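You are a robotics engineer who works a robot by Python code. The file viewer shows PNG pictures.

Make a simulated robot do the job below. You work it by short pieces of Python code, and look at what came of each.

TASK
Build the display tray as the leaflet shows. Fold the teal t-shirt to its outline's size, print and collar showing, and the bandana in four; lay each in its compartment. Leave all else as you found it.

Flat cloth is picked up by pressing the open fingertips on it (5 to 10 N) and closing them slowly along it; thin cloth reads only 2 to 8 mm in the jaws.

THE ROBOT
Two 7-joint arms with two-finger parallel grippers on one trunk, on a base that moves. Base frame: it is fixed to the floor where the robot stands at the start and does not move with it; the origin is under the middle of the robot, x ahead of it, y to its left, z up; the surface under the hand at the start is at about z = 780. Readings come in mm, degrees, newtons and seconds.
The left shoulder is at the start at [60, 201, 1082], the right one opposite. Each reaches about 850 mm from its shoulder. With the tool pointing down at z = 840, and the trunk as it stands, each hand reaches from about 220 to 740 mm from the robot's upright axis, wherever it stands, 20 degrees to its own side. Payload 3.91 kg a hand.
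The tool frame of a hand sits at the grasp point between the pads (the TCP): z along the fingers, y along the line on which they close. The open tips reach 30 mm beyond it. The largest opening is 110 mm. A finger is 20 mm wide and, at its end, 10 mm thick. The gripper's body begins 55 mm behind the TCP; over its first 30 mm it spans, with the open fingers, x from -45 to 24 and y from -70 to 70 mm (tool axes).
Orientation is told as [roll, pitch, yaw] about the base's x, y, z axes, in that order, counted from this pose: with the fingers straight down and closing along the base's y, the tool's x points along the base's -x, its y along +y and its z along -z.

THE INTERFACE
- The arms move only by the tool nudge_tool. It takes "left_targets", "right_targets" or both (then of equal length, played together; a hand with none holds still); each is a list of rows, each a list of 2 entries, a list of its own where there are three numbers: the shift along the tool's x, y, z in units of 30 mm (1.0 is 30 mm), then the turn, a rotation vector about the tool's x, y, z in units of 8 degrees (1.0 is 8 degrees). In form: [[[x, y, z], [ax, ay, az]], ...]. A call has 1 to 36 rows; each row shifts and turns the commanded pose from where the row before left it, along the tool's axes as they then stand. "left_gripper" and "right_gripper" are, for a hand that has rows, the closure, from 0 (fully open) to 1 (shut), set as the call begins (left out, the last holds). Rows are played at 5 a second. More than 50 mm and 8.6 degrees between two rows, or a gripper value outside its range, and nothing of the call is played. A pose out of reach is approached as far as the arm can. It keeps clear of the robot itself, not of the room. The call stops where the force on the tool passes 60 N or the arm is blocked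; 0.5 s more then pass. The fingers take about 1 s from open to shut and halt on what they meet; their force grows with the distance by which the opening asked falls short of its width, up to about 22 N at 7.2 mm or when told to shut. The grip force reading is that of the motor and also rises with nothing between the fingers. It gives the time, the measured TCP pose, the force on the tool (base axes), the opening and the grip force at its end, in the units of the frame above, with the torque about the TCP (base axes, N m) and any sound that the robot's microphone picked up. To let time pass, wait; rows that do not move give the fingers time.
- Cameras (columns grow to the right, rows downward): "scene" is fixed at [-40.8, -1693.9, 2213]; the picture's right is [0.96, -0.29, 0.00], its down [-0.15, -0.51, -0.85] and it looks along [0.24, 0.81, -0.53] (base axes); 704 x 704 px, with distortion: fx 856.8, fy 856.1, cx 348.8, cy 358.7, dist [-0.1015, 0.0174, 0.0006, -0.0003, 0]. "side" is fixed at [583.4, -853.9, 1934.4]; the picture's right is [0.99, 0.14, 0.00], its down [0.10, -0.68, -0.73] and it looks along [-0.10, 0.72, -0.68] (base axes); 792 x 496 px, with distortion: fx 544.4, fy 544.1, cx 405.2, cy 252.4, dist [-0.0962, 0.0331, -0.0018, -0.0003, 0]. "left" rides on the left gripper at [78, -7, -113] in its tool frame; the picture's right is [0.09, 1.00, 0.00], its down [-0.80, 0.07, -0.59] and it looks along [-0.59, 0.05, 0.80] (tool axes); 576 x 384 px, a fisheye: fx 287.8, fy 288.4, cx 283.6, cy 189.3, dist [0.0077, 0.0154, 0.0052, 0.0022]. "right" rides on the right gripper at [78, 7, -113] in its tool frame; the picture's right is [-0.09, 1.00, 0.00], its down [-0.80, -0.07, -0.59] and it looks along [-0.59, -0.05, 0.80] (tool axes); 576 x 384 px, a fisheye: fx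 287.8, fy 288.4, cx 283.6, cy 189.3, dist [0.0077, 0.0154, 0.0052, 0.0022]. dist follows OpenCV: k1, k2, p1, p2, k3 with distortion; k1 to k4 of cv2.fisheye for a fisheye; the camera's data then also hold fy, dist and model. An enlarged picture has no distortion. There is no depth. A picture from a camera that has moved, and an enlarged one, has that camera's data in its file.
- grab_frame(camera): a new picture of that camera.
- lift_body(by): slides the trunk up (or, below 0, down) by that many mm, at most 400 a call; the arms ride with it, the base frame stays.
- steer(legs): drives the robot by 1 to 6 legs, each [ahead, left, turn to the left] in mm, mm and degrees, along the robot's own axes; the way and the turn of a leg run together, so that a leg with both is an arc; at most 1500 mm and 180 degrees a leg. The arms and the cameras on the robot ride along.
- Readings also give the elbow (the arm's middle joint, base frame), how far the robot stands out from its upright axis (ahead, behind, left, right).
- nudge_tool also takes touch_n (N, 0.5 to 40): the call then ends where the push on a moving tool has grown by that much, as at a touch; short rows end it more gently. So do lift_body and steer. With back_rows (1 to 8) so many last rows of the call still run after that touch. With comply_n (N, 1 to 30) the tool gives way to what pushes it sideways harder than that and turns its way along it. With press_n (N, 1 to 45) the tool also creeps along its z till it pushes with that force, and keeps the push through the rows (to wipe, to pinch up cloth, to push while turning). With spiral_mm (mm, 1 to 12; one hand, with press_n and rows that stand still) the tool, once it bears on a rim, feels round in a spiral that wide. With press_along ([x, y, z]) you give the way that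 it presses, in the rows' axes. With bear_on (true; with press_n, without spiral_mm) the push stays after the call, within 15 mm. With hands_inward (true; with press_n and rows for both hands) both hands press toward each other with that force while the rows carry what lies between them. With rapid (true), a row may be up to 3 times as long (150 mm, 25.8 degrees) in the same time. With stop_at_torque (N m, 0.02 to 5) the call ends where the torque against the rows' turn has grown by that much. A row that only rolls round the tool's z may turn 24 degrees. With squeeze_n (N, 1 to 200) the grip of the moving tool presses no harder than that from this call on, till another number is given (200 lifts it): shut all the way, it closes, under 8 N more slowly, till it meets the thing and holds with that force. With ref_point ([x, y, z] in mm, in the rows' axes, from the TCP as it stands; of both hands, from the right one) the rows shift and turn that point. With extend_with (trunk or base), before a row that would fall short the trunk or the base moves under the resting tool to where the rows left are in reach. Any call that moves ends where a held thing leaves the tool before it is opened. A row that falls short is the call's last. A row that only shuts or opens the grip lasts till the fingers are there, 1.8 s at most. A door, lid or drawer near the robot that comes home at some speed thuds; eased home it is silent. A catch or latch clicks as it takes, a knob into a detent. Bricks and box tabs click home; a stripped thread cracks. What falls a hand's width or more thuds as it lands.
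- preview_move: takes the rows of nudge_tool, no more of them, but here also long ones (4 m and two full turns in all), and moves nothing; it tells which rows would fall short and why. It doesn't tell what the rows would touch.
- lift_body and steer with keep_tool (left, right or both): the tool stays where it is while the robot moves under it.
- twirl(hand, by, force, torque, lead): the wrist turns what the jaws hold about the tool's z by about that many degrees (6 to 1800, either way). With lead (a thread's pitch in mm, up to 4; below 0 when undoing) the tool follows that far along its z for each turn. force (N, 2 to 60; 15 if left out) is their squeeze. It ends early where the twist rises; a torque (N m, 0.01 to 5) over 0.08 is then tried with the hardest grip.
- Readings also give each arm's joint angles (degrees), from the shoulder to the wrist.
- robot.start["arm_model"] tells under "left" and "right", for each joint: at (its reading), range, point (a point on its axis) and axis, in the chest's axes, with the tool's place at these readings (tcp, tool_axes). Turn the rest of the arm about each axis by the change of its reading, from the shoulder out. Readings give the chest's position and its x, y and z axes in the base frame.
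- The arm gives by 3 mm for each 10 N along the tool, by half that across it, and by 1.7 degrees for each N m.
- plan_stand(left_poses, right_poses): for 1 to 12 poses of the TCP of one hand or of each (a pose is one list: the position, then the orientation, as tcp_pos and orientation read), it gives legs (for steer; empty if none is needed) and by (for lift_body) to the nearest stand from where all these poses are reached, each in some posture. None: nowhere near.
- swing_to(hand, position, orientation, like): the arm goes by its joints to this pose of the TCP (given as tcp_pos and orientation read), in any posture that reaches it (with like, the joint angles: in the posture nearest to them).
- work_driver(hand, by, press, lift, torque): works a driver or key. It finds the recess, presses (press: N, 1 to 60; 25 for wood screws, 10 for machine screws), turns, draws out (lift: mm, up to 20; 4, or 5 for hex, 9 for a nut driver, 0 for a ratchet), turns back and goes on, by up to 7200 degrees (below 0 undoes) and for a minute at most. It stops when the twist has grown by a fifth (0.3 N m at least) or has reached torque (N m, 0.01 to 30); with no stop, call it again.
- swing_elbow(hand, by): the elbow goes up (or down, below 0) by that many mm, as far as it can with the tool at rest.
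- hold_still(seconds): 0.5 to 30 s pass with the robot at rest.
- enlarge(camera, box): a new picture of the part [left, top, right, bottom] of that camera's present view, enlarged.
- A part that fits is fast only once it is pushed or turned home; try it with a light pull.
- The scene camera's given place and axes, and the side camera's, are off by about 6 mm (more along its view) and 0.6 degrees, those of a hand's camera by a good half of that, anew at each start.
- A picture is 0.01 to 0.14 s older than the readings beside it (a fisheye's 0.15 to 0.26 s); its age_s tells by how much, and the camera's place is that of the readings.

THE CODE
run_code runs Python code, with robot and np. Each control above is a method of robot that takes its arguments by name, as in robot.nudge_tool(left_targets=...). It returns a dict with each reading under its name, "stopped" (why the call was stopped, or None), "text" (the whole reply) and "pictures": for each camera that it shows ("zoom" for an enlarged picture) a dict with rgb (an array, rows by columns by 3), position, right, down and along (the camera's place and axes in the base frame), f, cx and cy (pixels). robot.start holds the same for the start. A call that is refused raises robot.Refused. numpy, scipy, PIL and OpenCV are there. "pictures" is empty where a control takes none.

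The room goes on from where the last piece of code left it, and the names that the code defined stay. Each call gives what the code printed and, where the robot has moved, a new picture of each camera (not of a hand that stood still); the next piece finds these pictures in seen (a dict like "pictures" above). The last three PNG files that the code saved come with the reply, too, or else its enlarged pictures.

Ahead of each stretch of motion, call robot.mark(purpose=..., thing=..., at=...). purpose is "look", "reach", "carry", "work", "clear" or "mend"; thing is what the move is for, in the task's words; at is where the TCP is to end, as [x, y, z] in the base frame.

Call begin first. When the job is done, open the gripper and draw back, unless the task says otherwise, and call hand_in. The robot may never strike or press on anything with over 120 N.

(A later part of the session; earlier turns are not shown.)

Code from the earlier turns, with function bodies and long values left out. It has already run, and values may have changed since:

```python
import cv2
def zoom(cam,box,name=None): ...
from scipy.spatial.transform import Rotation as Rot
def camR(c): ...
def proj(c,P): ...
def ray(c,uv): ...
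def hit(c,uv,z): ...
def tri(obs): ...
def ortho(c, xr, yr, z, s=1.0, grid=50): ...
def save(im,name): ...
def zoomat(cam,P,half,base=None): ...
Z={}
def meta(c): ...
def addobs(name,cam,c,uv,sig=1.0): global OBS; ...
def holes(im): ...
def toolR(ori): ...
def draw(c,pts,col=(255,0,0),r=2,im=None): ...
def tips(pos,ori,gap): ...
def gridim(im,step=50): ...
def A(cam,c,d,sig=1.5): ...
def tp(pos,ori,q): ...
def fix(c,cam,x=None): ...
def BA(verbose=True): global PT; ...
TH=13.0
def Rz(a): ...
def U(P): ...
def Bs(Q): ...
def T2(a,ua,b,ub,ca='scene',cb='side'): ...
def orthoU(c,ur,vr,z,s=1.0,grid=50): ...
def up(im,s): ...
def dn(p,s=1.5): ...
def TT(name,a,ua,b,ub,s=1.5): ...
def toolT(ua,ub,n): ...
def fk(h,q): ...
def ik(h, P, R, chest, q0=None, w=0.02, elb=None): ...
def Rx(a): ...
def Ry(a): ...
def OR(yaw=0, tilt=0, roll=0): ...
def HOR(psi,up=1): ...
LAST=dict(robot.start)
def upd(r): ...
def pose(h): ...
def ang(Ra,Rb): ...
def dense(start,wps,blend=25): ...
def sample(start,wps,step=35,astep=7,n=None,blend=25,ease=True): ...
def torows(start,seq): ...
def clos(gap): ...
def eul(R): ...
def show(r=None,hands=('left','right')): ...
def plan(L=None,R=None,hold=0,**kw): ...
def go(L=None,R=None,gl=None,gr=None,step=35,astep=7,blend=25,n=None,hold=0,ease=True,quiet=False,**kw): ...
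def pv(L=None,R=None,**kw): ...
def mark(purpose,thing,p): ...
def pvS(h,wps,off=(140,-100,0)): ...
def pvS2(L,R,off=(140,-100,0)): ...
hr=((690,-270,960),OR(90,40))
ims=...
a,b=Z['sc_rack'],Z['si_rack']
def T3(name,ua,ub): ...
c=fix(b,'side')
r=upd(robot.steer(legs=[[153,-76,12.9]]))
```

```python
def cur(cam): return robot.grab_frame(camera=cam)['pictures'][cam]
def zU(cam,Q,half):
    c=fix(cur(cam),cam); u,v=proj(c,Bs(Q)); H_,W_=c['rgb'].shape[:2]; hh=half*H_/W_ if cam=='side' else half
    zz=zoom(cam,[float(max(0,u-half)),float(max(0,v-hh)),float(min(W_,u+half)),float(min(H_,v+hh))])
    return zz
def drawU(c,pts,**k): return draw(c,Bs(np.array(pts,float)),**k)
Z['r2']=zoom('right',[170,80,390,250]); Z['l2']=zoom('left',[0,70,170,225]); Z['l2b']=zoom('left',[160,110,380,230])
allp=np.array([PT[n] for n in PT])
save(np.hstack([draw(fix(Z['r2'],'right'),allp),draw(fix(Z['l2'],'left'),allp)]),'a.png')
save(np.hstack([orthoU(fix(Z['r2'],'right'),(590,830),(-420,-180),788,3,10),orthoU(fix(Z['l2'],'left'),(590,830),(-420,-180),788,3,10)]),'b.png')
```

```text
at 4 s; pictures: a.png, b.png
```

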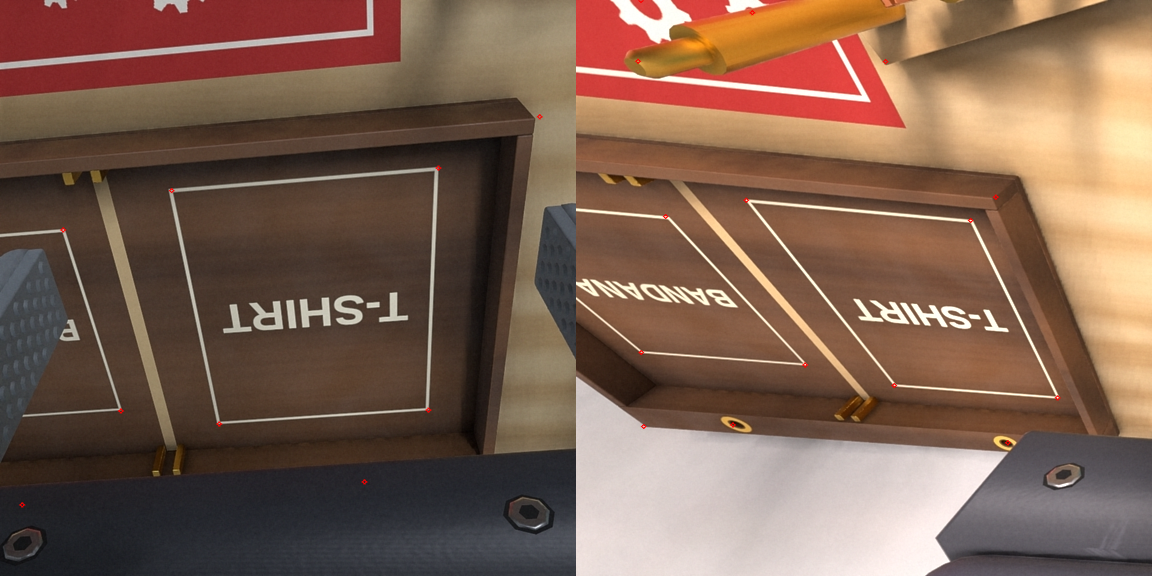

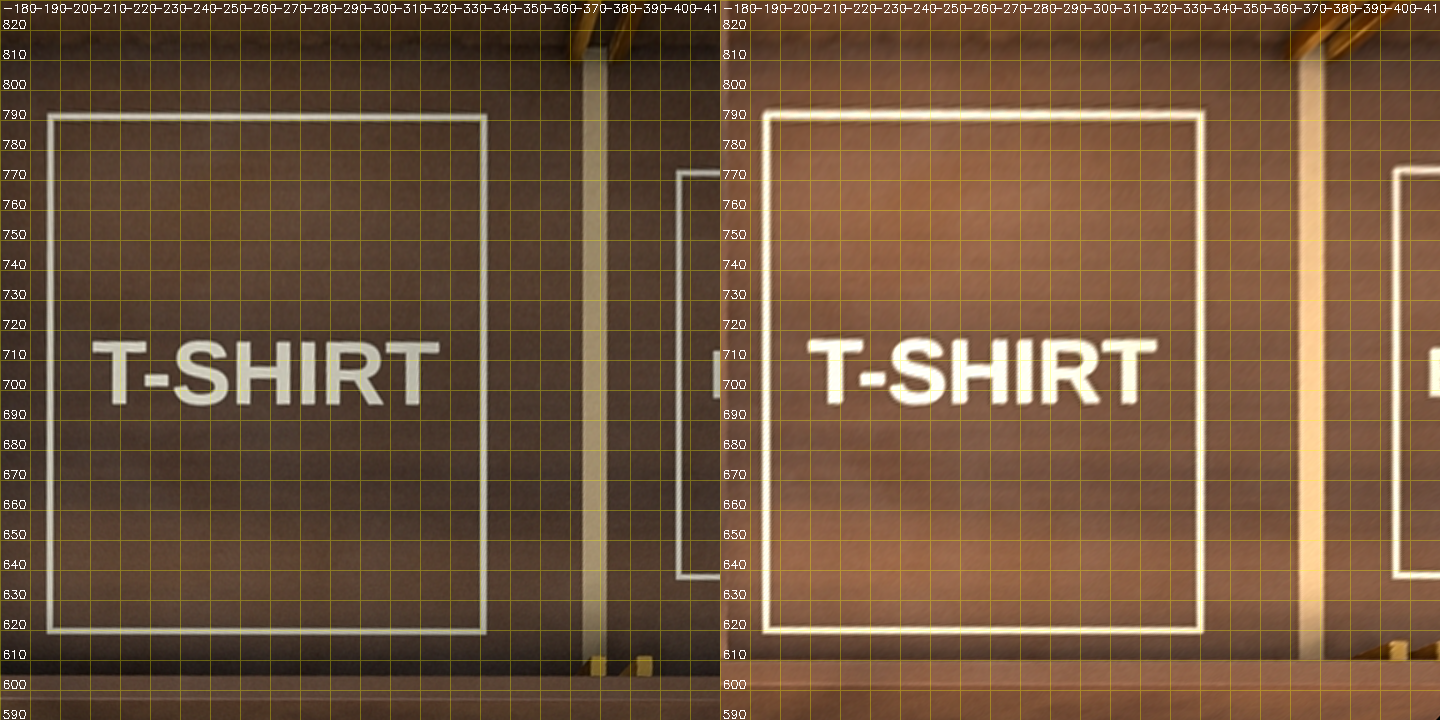

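```python
Rd=OR(94.2,38); Pd=np.array([722.4,30.3,822.])
pre=Pd-50*Rd[:,2]
W=[((640,-230,935),OR(35,25)),((715,-100,885),OR(85,38)),(pre,Rd)]
pv(R=W)
mark('reach','divider',Pd)
r=go(R=W,gr=36)
```

```text
18 rows: every row is in reach
right p [723.5  -0.6 862.1] rpy [ -0.2 -38.   94.4] F [-0.2 -0.3  0.2] T [0.01, -0.02, -0.02] gap 35.6 gf 0.1 elb [ 533.6 -346.9 1127. ] q [  5.9  79.9  43.7  62.  -34.   48.6 -65.3]
t 8.5 chest [ 144.   -93.7 1082.2]
  | right joints allow a turn about the tool's z of: [280.0, -120.0]
at 9 s; pictures: scene, right, side
```

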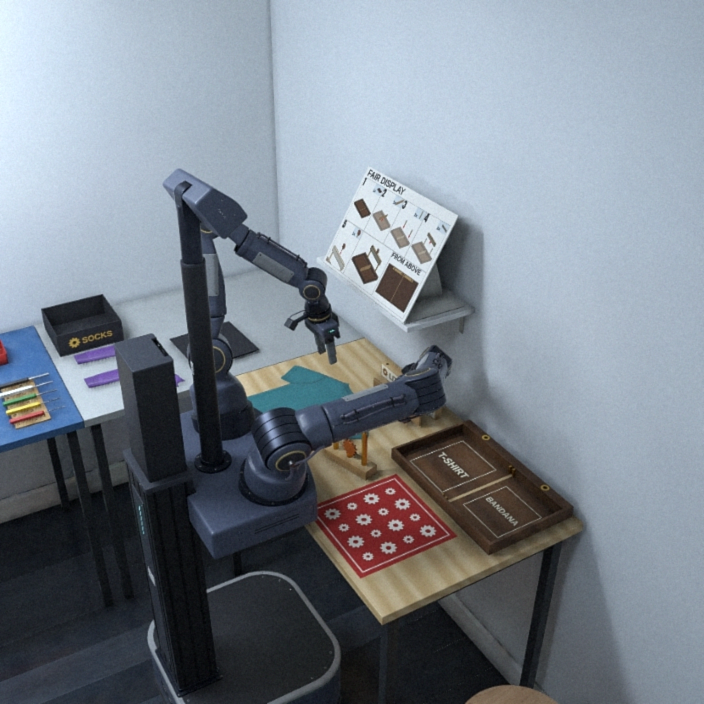

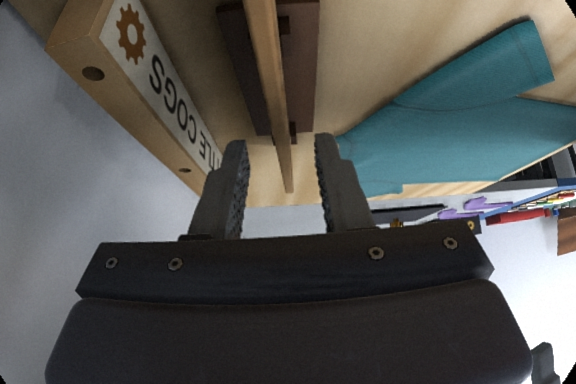

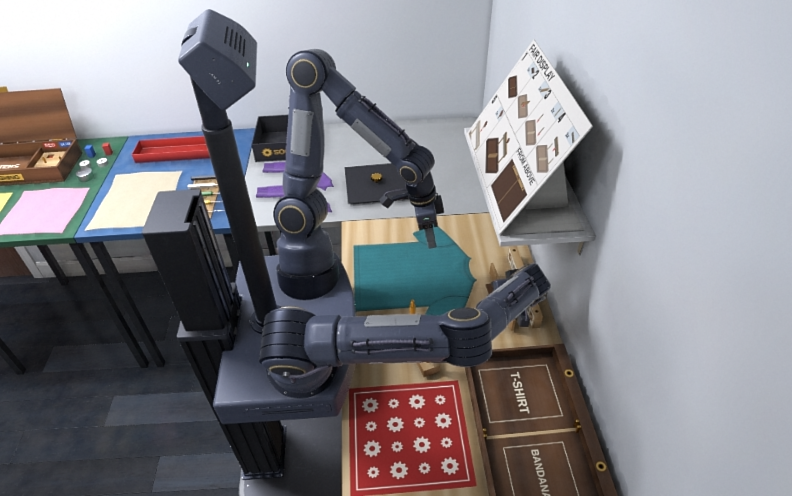

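```python
Z['r3']=zoom('right',[170,0,390,220])
c=fix(Z['r3'],'right')
dvec=np.array([np.cos(np.radians(94.2)),np.sin(np.radians(94.2)),0]); nvec=np.array([dvec[1],-dvec[0],0])
pts=[np.array([722.4,30.3,828.5])+dvec*t+nvec*s for t in(-100,-80,-60,-40,-20,0,30,60,109.5) for s in(-4,4)]
im=drawU(c,pts); im=draw(c,tips(LAST['right_tcp_pos'],LAST['right_orientation'],LAST['right_finger_gap']),col=(0,255,0),im=im)
save(up(im,1.6),'a.png')
```

```text
at 9 s; pictures: a.png
```

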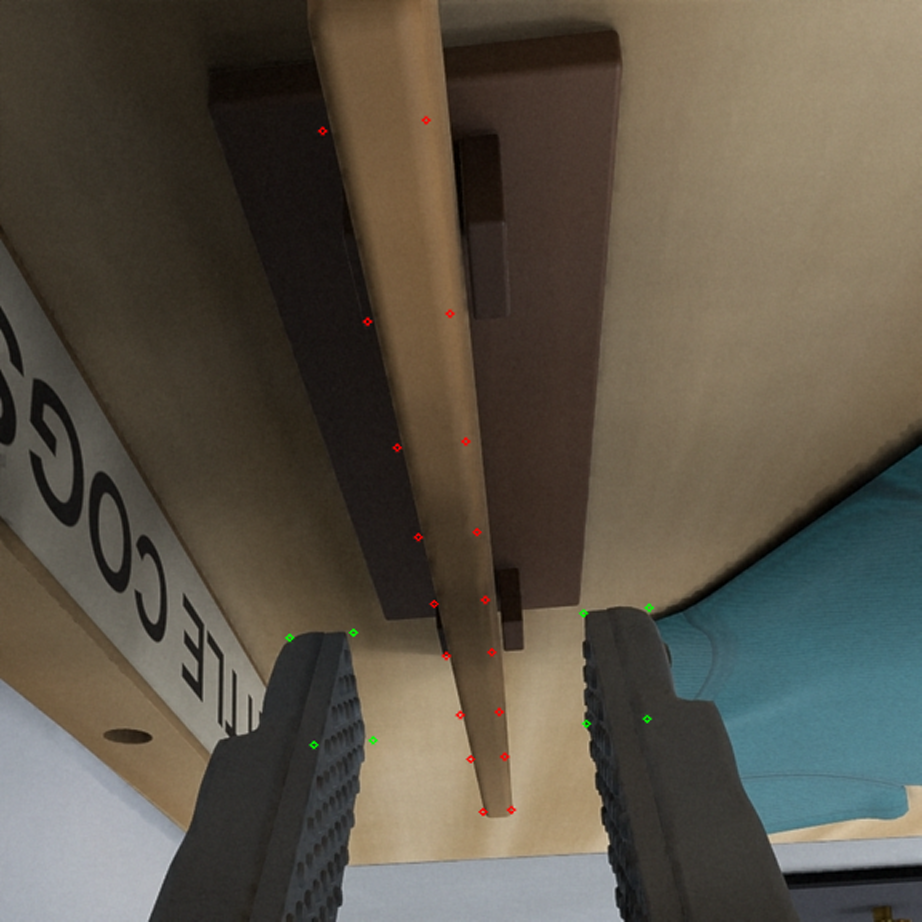

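```python
Pd=np.array([721.8,30.3,822.])
mark('reach','divider',Pd)
r=go(R=[(Pd,Rd)],step=18)
def grip(h,gap,n=1,**kw):
    r=upd(robot.nudge_tool(**{h+'_targets':[[[0,0,0],[0,0,0]]]*n,h+'_gripper':clos(gap)},**kw)); show(r,[h]); return r
r=grip('right',0)
Pg,Rg=pose('right')
```

```text
right p [721.6  31.2 821.5] rpy [ -0.1 -38.   94.5] F [-0.7 -0.4  0.3] T [0.01, -0.08, -0.06] gap 35.6 gf 0.0 elb [ 539.4 -317.5 1095. ] q [  2.8  86.4  43.3  56.9 -36.   46.5 -65.3]
t 9.6 chest [ 144.   -93.6 1080.6]
  | right joints allow a turn about the tool's z of: [280.0, -120.0]
right p [721.7  30.6 821.7] rpy [  0.  -38.   94.4] F [-0.5 -0.2  0.4] T [-0.01, -0.05, -0.04] gap 7.3 gf 22.0 elb [ 539.4 -317.5 1095. ] q [  2.9  86.4  43.3  57.  -35.9  46.6 -65.3]
t 10.5 chest [ 144.   -93.6 1080.6]
  | left_mean force: [0.11, 0.55, -0.2]
  | right_mean force: [-0.3, -0.22, 0.41]
  | right joints allow a turn about the tool's z of: [280.0, -120.0]
at 11 s; pictures: scene, right, side
```

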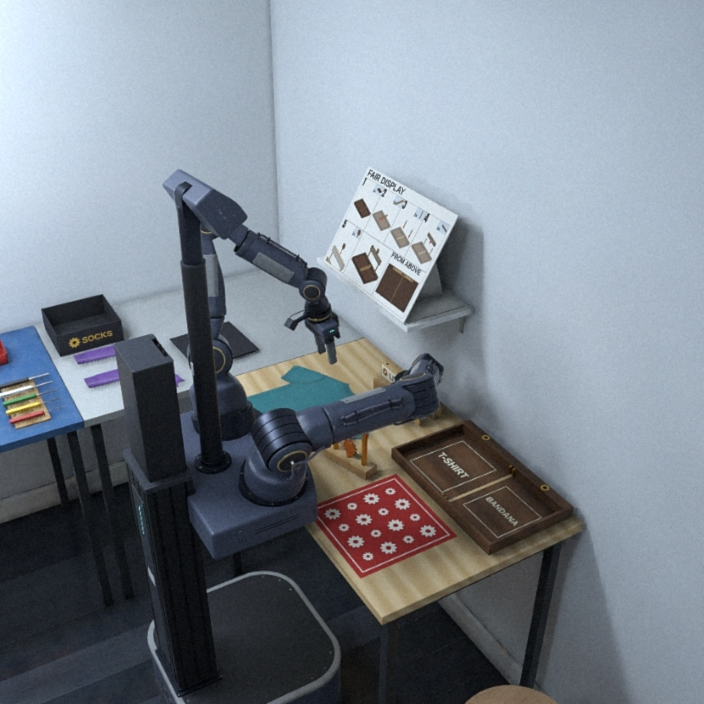

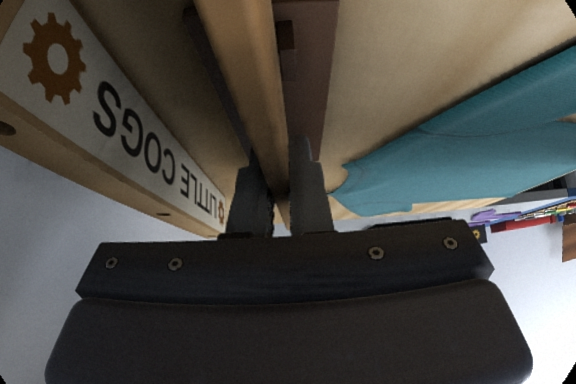

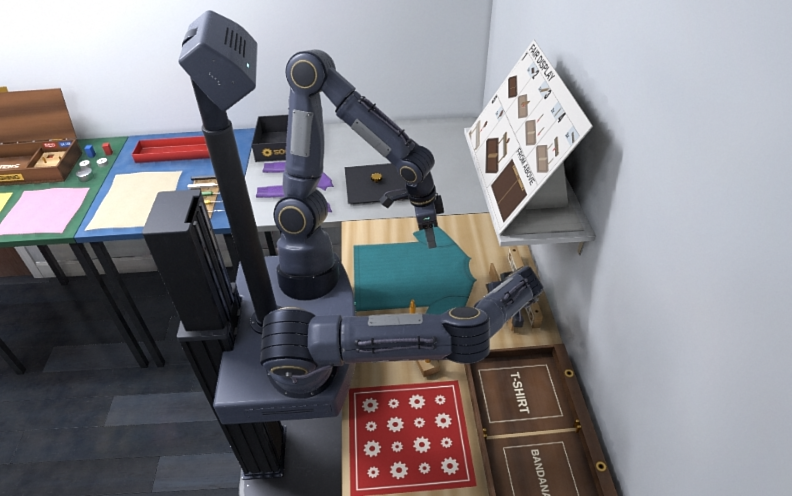

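```python
Rp=OR(0,38); Pp=np.array([705.0,-378.0,857.])
mark('carry','divider',Pp-[0,0,33])
r=go(R=[(Pg+[0,0,25],Rd),(Pg+[0,-8,56],Rd),((705,-200,885),OR(50,38)),((705,-370,880),Rp),(Pp,Rp)],blend=15,hold=1)
Z['sc_d2']=zU('scene',(705,-378,830),57); Z['si_d2']=zU('side',(705,-378,830),66)
save(up(Z['sc_d2']['rgb'],1.5),'a.png'); save(up(Z['si_d2']['rgb'],2),'b.png')
```

```text
right p [ 703.8 -379.1  857.4] rpy [ -0.2 -37.6   0.2] F [ 0.4  0.  -0.1] T [-0.0, 0.07, 0.01] gap 7.3 gf 22.3 elb [ 441.2 -387.2 1302. ] q [  2.6  45.  -16.1 106.8  -8.1 -12.   -8.1]
t 14.5 chest [ 143.7  -94.2 1080.6]
  | right joints allow a turn about the tool's z of: [330.0, -280.0]
at 14 s; pictures: scene, right, side, a.png, b.png
```

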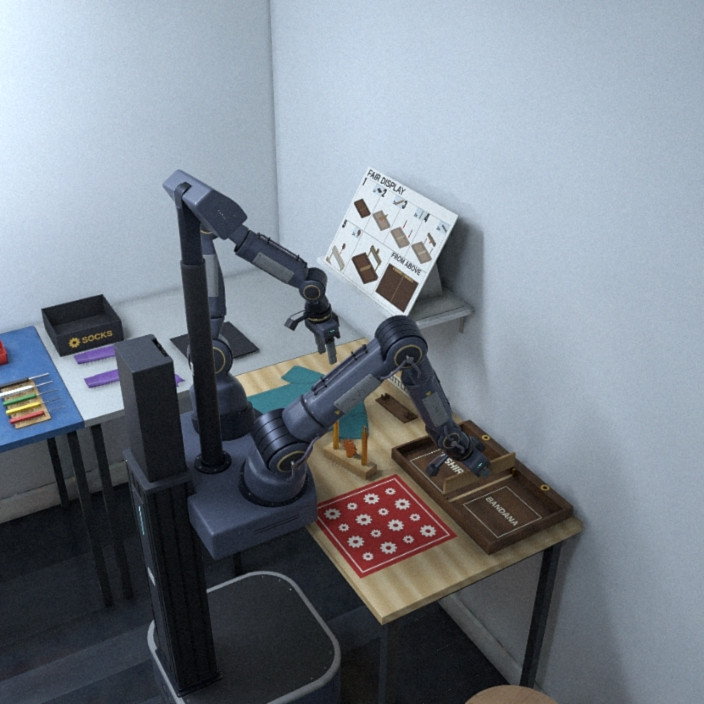

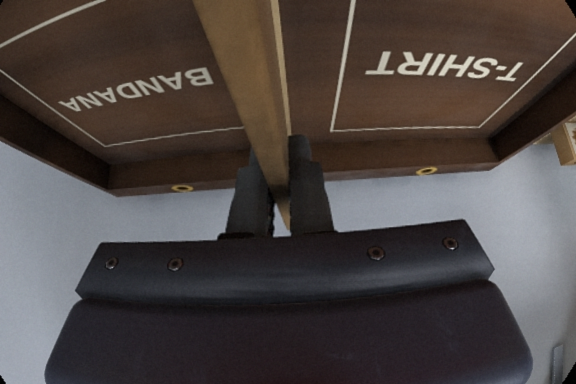

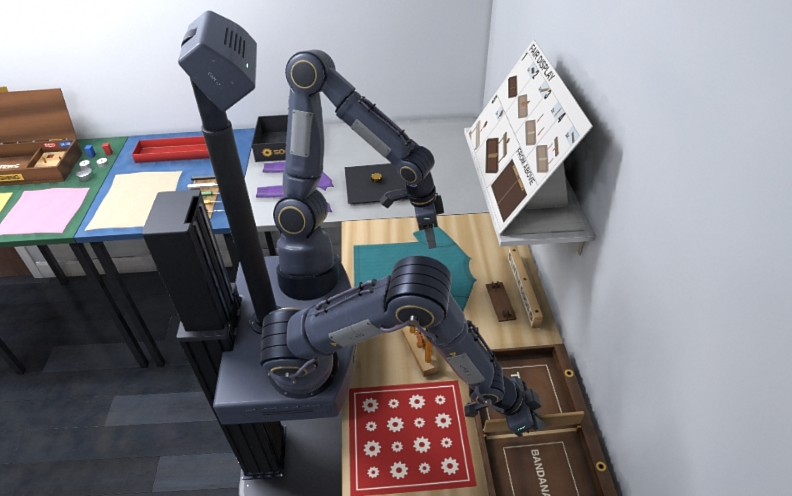

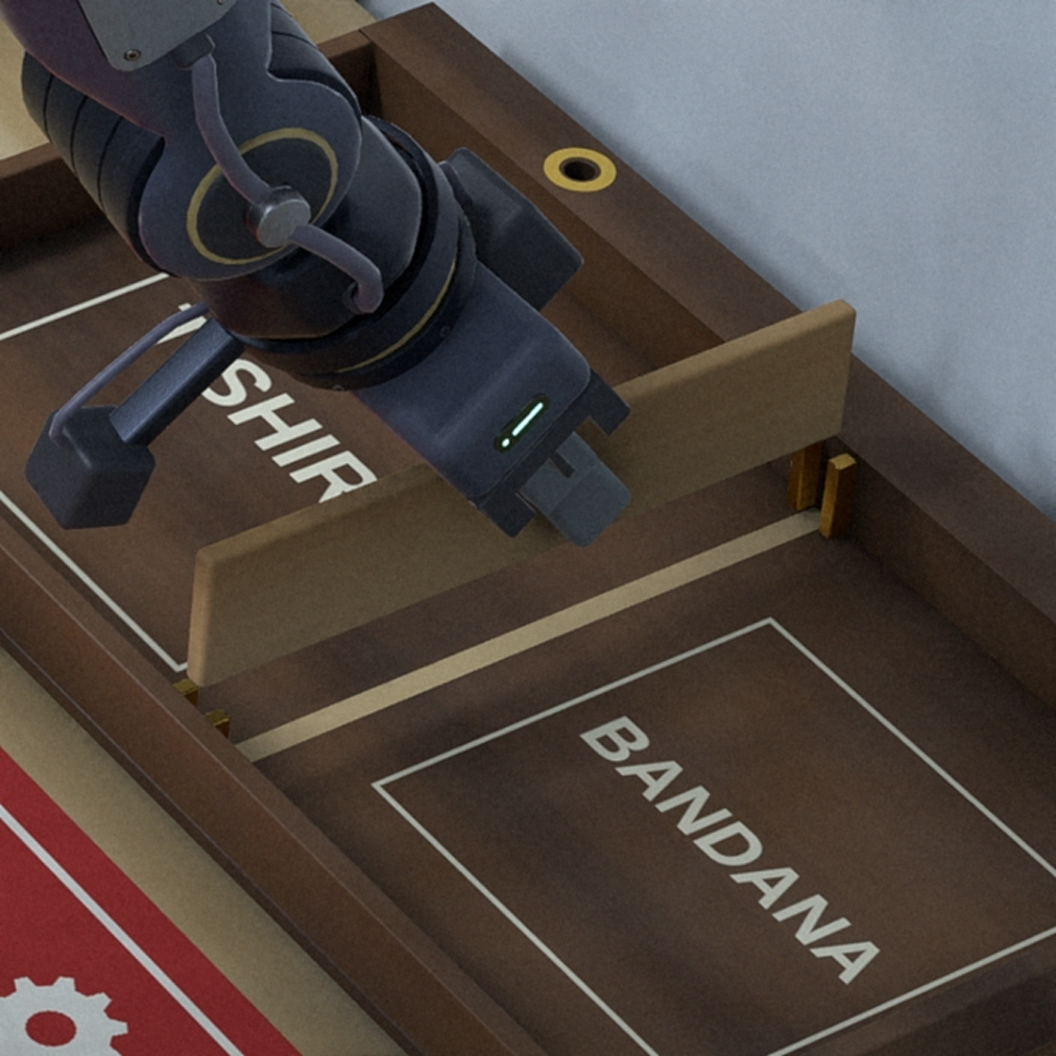

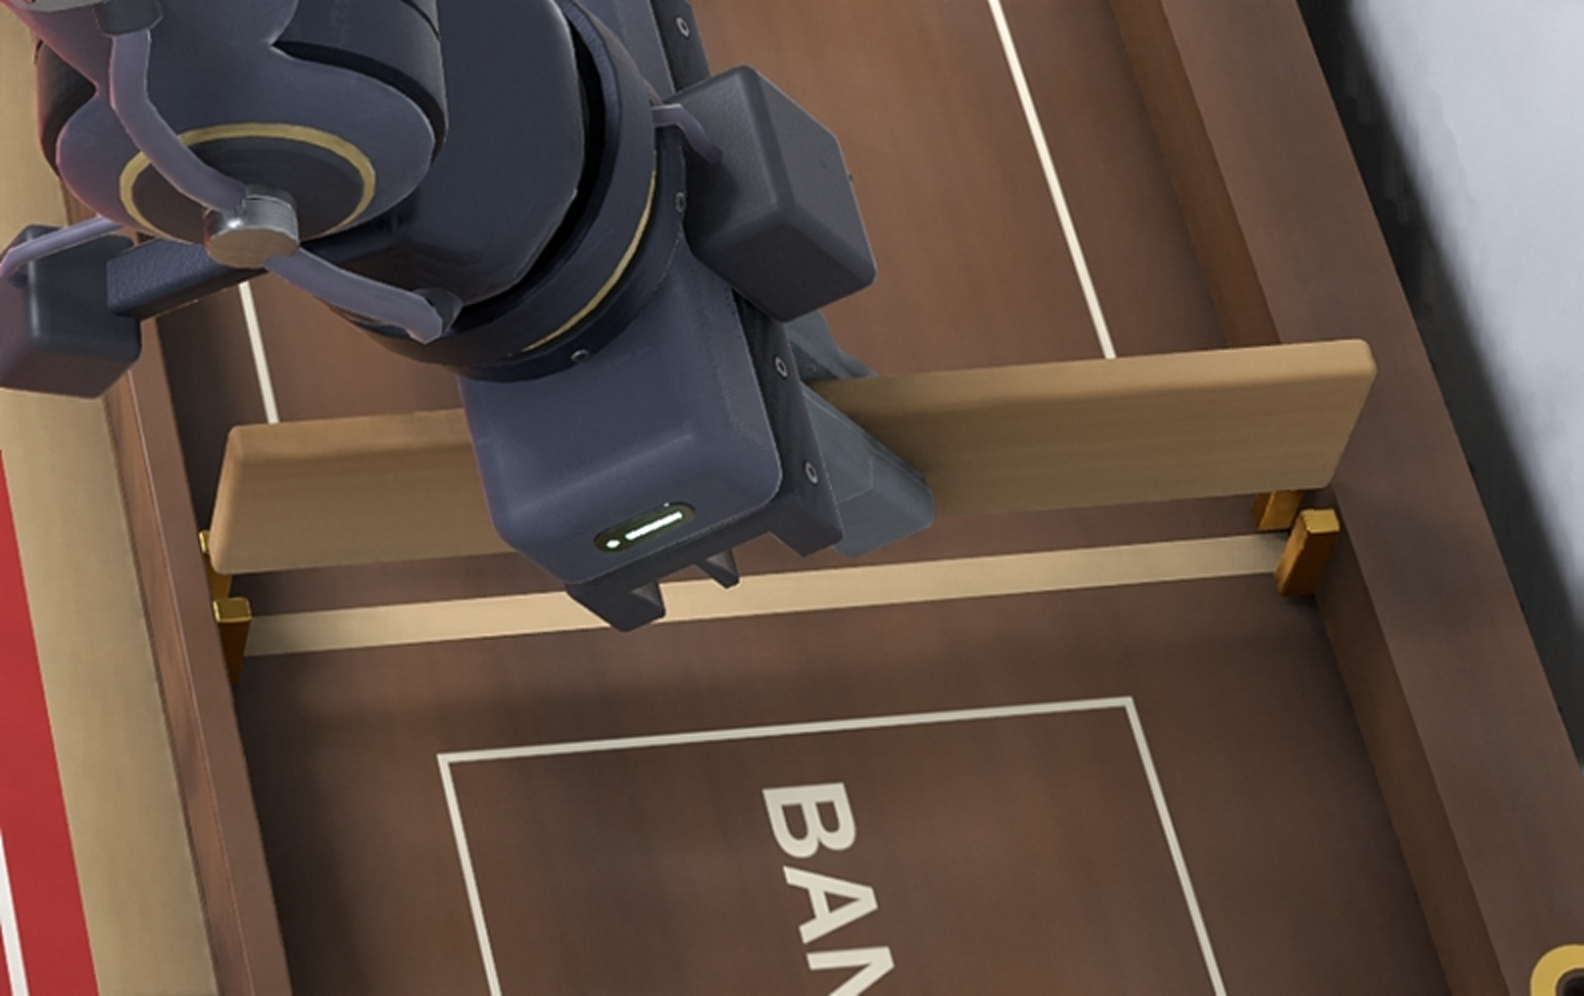

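```python
def boxedges(C,R,hs):
    V=np.array([[i,j,k] for i in(-1,1) for j in(-1,1) for k in(-1,1)])
    E=[(a,b) for a in range(8) for b in range(a+1,8) if np.abs(V[a]-V[b]).sum()==2]
    P=np.array(C)+(V*hs)@R.T; return [(P[a],P[b]) for a,b in E]
def lines(c,E,s=2,col=(255,0,0),im=None):
    im=up(c['rgb'],s).copy() if im is None else im
    for a,b in E:
        t=np.linspace(0,1,8)[:,None]; uv=(proj(c,Bs(a+(b-a)*t))+.5)*s-.5
        cv2.polylines(im,[np.round(uv*16).astype(np.int32)],False,col,1,cv2.LINE_AA,4)
    return im
def crop(im,c,Q,w,h,s):
    u,v=(proj(c,Bs(Q))+.5)*s; u=int(np.clip(u-w/2,0,im.shape[1]-w)); v=int(np.clip(v-h/2,0,im.shape[0]-h)); return im[v:v+h,u:u+w]
p,R=pose('right')
Cd=Rg.T@(np.array([721.7,30.3,807.3])-Pg); Rdd=Rg.T@Rz(94.4)
C=p+R@Cd; Rb=R@Rdd; print(C,Rot.from_matrix(Rb).as_euler('xyz',degrees=True))
E=boxedges(C,Rb,np.array([109.5,4,21.5]))
out=[]
for k,cn_ in(('sc_d2','scene'),('si_d2','side')):
    c=fix(Z[k],cn_); im=lines(c,E,4)
    out.append(np.hstack([crop(im,c,C+[s*100,0,-10],640,560,4) for s in(-1,1)]))
save(np.vstack(out),'a.png')
```

```text
[ 703.4 -379.2  843. ] [-0.2  0.4  0.1]
at 14 s; pictures: a.png
```

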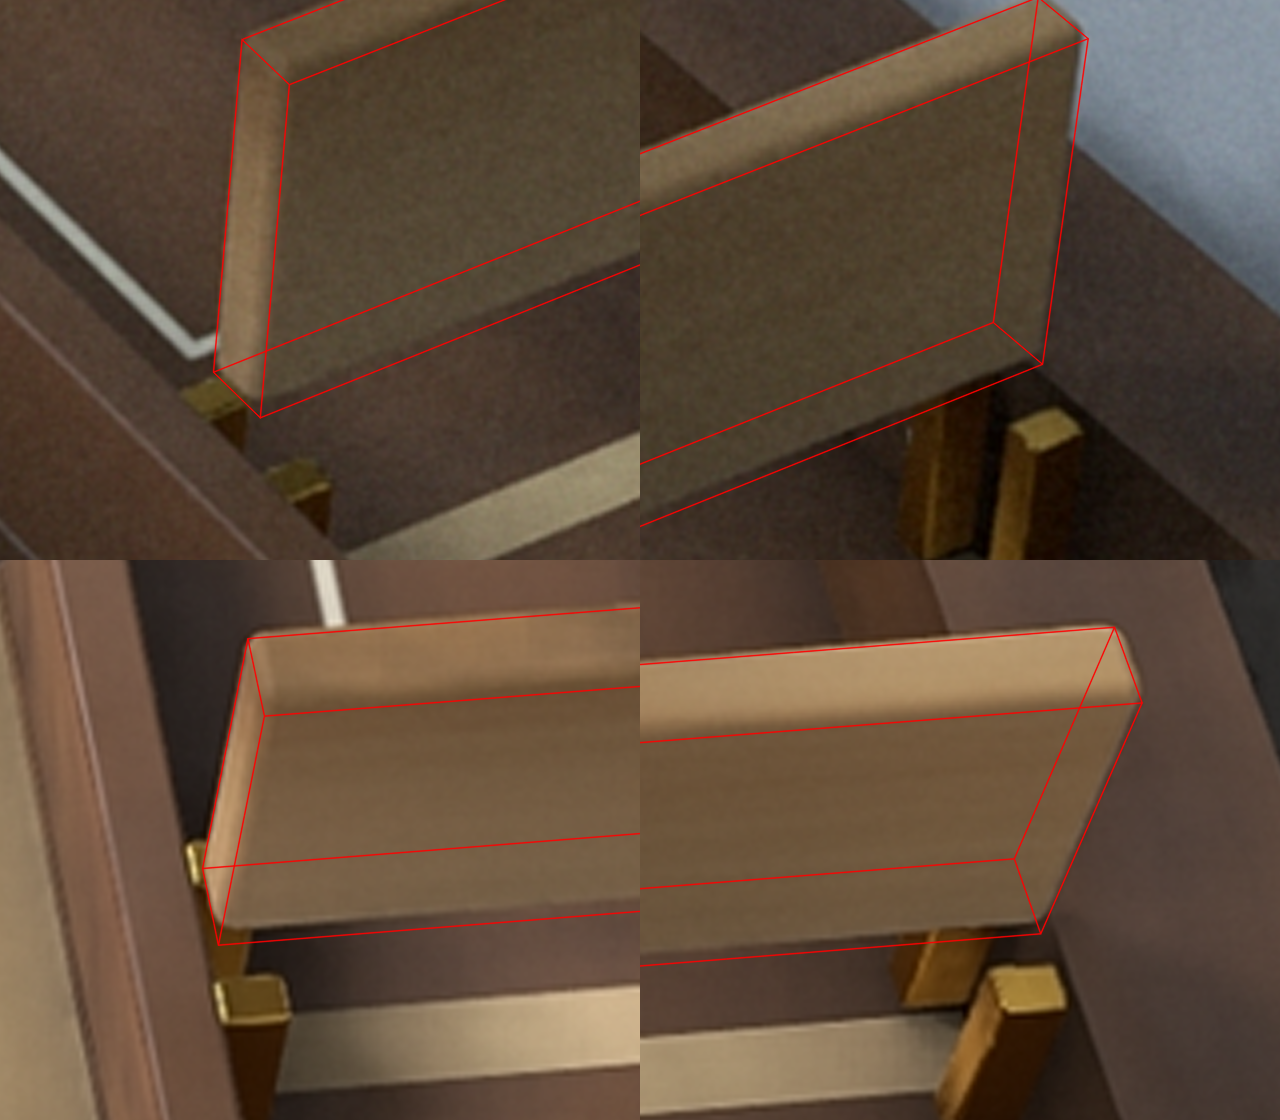

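```python
r=go(R=[((705.2,-378.3,853.5),OR(0.05,38))],n=2,hold=1)
```

```text
right p [ 704.7 -377.9  853.7] rpy [  0.  -38.2  -0.5] F [0.  0.2 0.2] T [-0.02, 0.05, 0.0] gap 7.3 gf 22.1 elb [ 444.6 -385.9 1299. ] q [  2.6  45.8 -16.2 106.9  -7.6 -13.6  -7.8]
t 15.4 chest [ 143.7  -94.3 1080.6]
  | right joints allow a turn about the tool's z of: [330.0, -280.0]
at 15 s; pictures: scene, right, side
```

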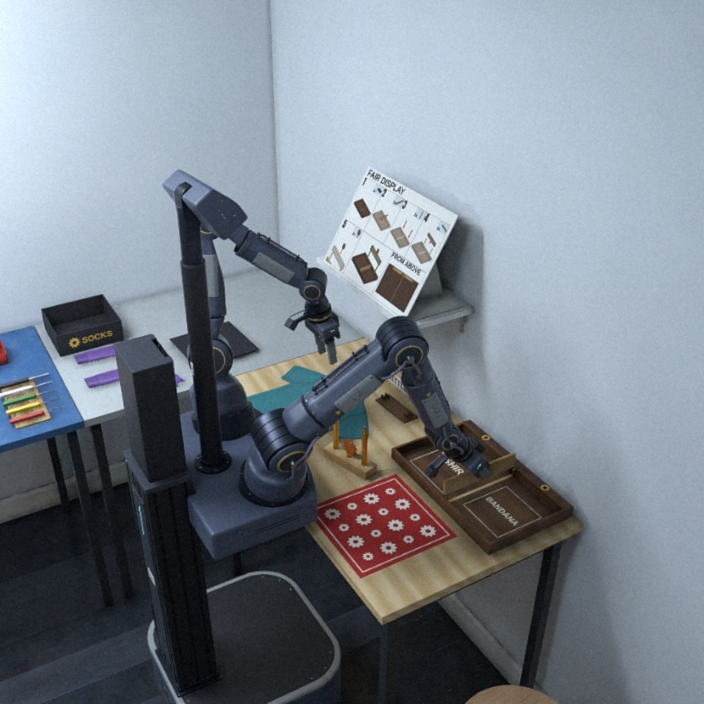

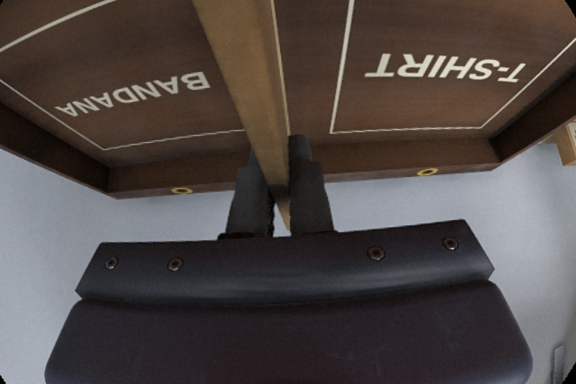

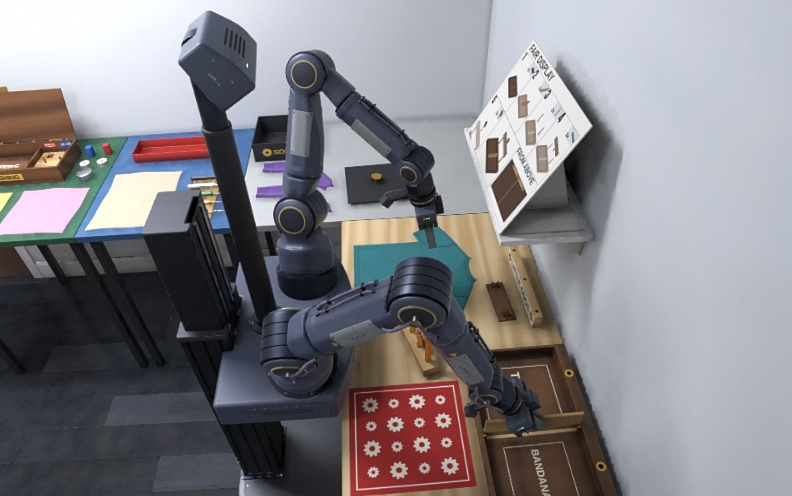

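```python
r=go(R=[((704.9,-378.1,852.5),OR(-0.1,38.1)),((704.9,-378.1,820),OR(-0.1,38.1))],step=4,astep=0.2,blend=0,ease=False,touch_n=8)
```

```text
STOPPED: stopped in row 11 (right hand): the force on the tool changed by as much as was asked; the commanded pose now lies on the row's line, as far along as the tool got
right p [ 705.2 -377.6  823.5] rpy [  0.  -38.2  -0. ] F [-0.  -0.1  0.3] T [0.0, 0.01, 0.01] gap 7.3 gf 22.6 elb [ 463.8 -387.3 1276. ] q [  4.5  50.7 -15.7 105.2 -10.  -17.1  -6.1]
t 18.4 chest [ 143.7  -94.2 1082. ]
  | right joints allow a turn about the tool's z of: [330.0, -280.0]
at 18 s; pictures: scene, right, side
```

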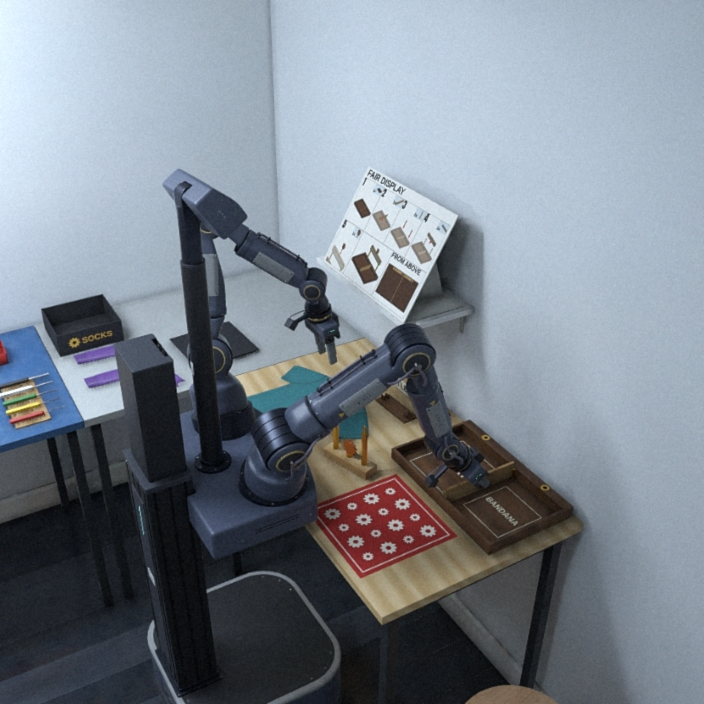

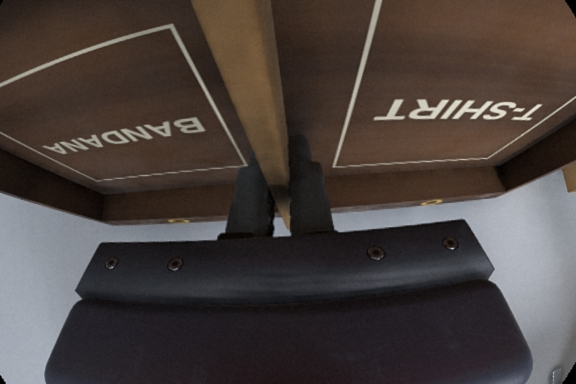

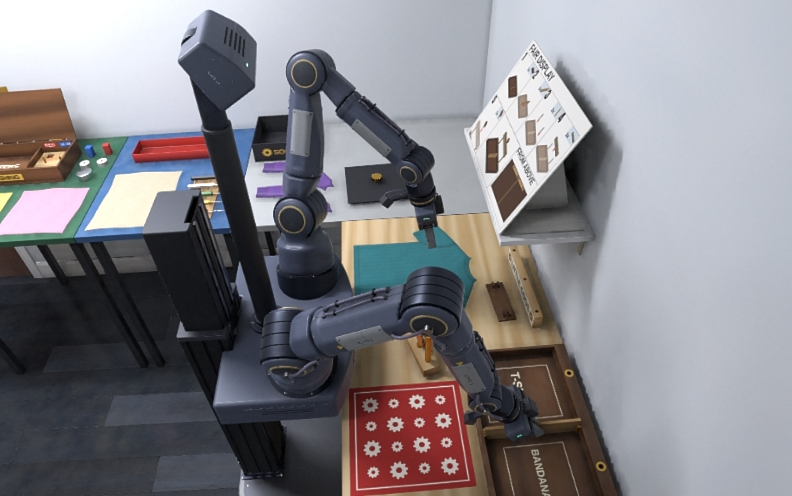

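```python
def press(h,N,n=4,d=(0,0,-1),**kw):
    p,R=pose(h)
    r=upd(robot.nudge_tool(**{h+'_targets':[[[0,0,0],[0,0,0]]]*n},press_n=N,press_along=(R.T@np.array(d,float)).tolist(),**kw)); show(r,[h]); return r
mark('work','divider',pose('right')[0])
r=press('right',20,4)
Z['sc_d2']=zU('scene',(705,-378,810),57); Z['si_d2']=zU('side',(705,-378,810),66)
C=np.array([704.8,-378,809.5]);E=boxedges(C,np.eye(3),np.array([109.5,4,21.5]))
out=[]
for k,cn_ in(('sc_d2','scene'),('si_d2','side')):
    c=fix(Z[k],cn_); im=lines(c,E,3)
    out.append(np.hstack([crop(im,c,C+[s*100,0,0],560,460,3) for s in(-1,1)]))
save(np.vstack(out),'a.png')
```

```text
right p [ 705.3 -377.5  822.4] rpy [ -0.  -38.8   0. ] F [-3.   0.3 19.2] T [0.04, 0.06, 0.01] gap 7.3 gf 21.8 elb [ 465.5 -388.7 1274. ] q [  4.9  51.2 -15.5 105.  -10.2 -18.   -6.2]
t 19.6 chest [ 142.1  -93.7 1082.2]
  | left_mean force: [0.31, 0.12, 0.0]
  | right_mean force: [-2.01, -0.1, 15.27]
  | right joints allow a turn about the tool's z of: [330.0, -280.0]
at 20 s; pictures: scene, side, a.png
```

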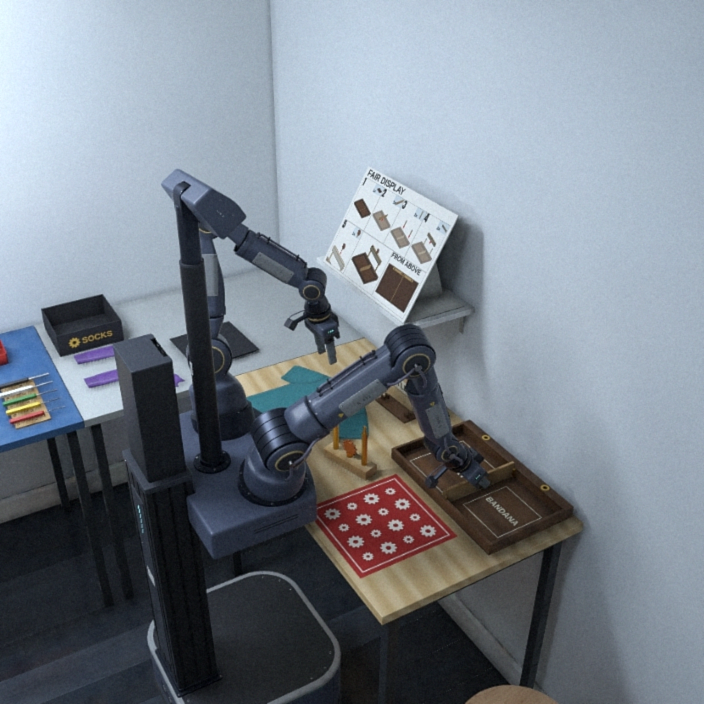

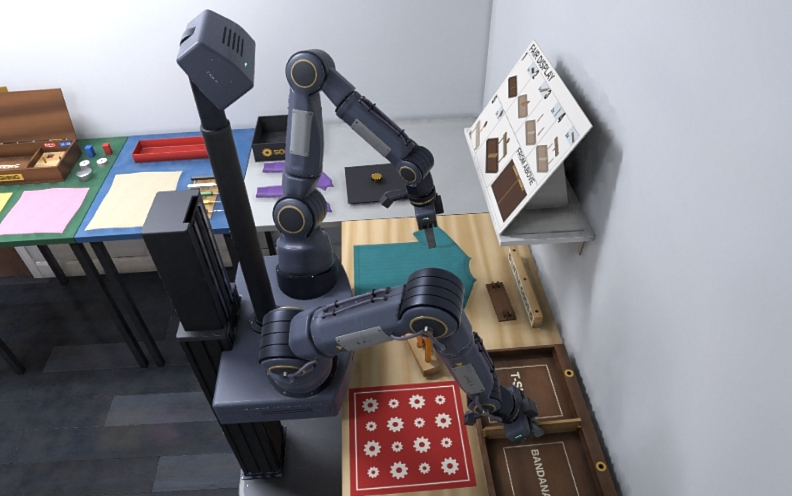

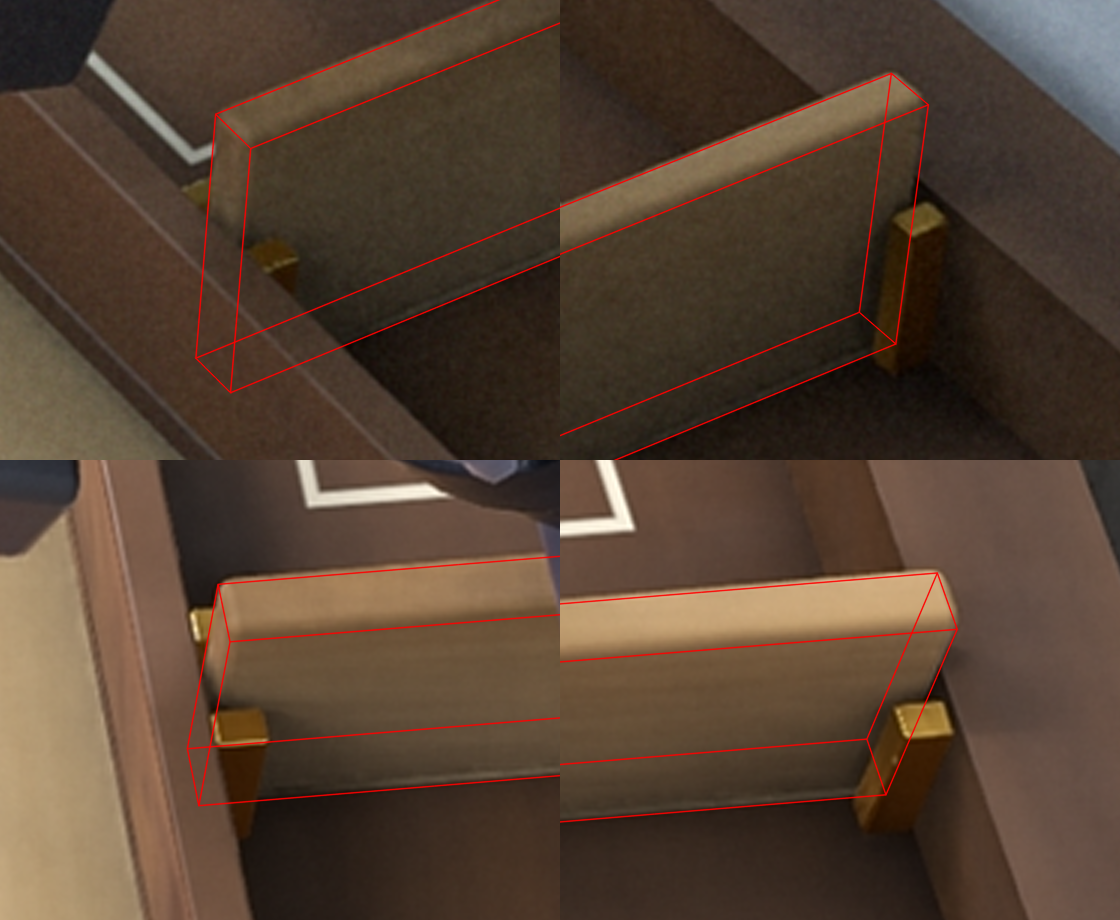

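```python
def play(seqs,gl=None,gr=None,quiet=False,**kw):
    # seqs: {hand:[(p,R),...]} absolute poses, one per row
    n=max(len(s) for s in seqs.values()); a={}
    for h,s in seqs.items():
        s=list(s)+[s[-1]]*(n-len(s)); a[h+'_targets']=torows(pose(h),s)
    if gl is not None: a['left_gripper']=clos(gl)
    if gr is not None: a['right_gripper']=clos(gr)
    r=upd(robot.nudge_tool(**a,**kw))
    if not quiet: show(r,list(seqs))
    return r
p,R=pose('right')
RB=OR(0,22); PB=np.array([494.0,-167.2,879.])
p1=p+[0,0,5]
mark('clear','divider',p1-55*R[:,2])
r=play({'right':[(p1,R)]*3+sample((p1,R),[(p1-55*R[:,2],R)],step=30,ease=False)},gr=32)
mark('reach','post',PB)
W=[((600,-310,960),OR(0,30)),((470,-175,995),RB),(PB-70*RB[:,2],RB)]
r=go(R=W)
Z['r4']=zoom('right',[190,40,390,240]); c=fix(Z['r4'],'right')
save(up(drawU(c,[(494,-167.2,z_) for z_ in(807,850,880,907,930)]+[(479,-119.5,807)]),1.5),'a.png')
```

```text
right p [ 670.9 -377.7  861.9] rpy [  0.3 -38.3  -0.2] F [0.4 0.  0.1] T [-0.01, 0.04, -0.01] gap 32.2 gf 0.1 elb [ 429.1 -390.5 1314. ] q [  2.8  42.1 -16.9 114.  -10.2 -17.3  -7. ]
t 21.0 chest [ 143.6  -94.3 1082. ]
  | right joints allow a turn about the tool's z of: [330.0, -280.0]
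right p [ 467.2 -166.9  943.4] rpy [ -0.3 -21.9  -0. ] F [0.3 0.1 0.5] T [-0.02, 0.06, 0.0] gap 32.2 gf 0.0 elb [ 226.2 -180.5 1399. ] q [-83.6  40.  -55.4 138.2  17.4  10.2  16.9]
t 23.8 chest [ 142.9  -93.5 1082. ]
  | right joints allow a turn about the tool's z of: [80.0, -270.0]
at 24 s; pictures: scene, right, side, a.png
```

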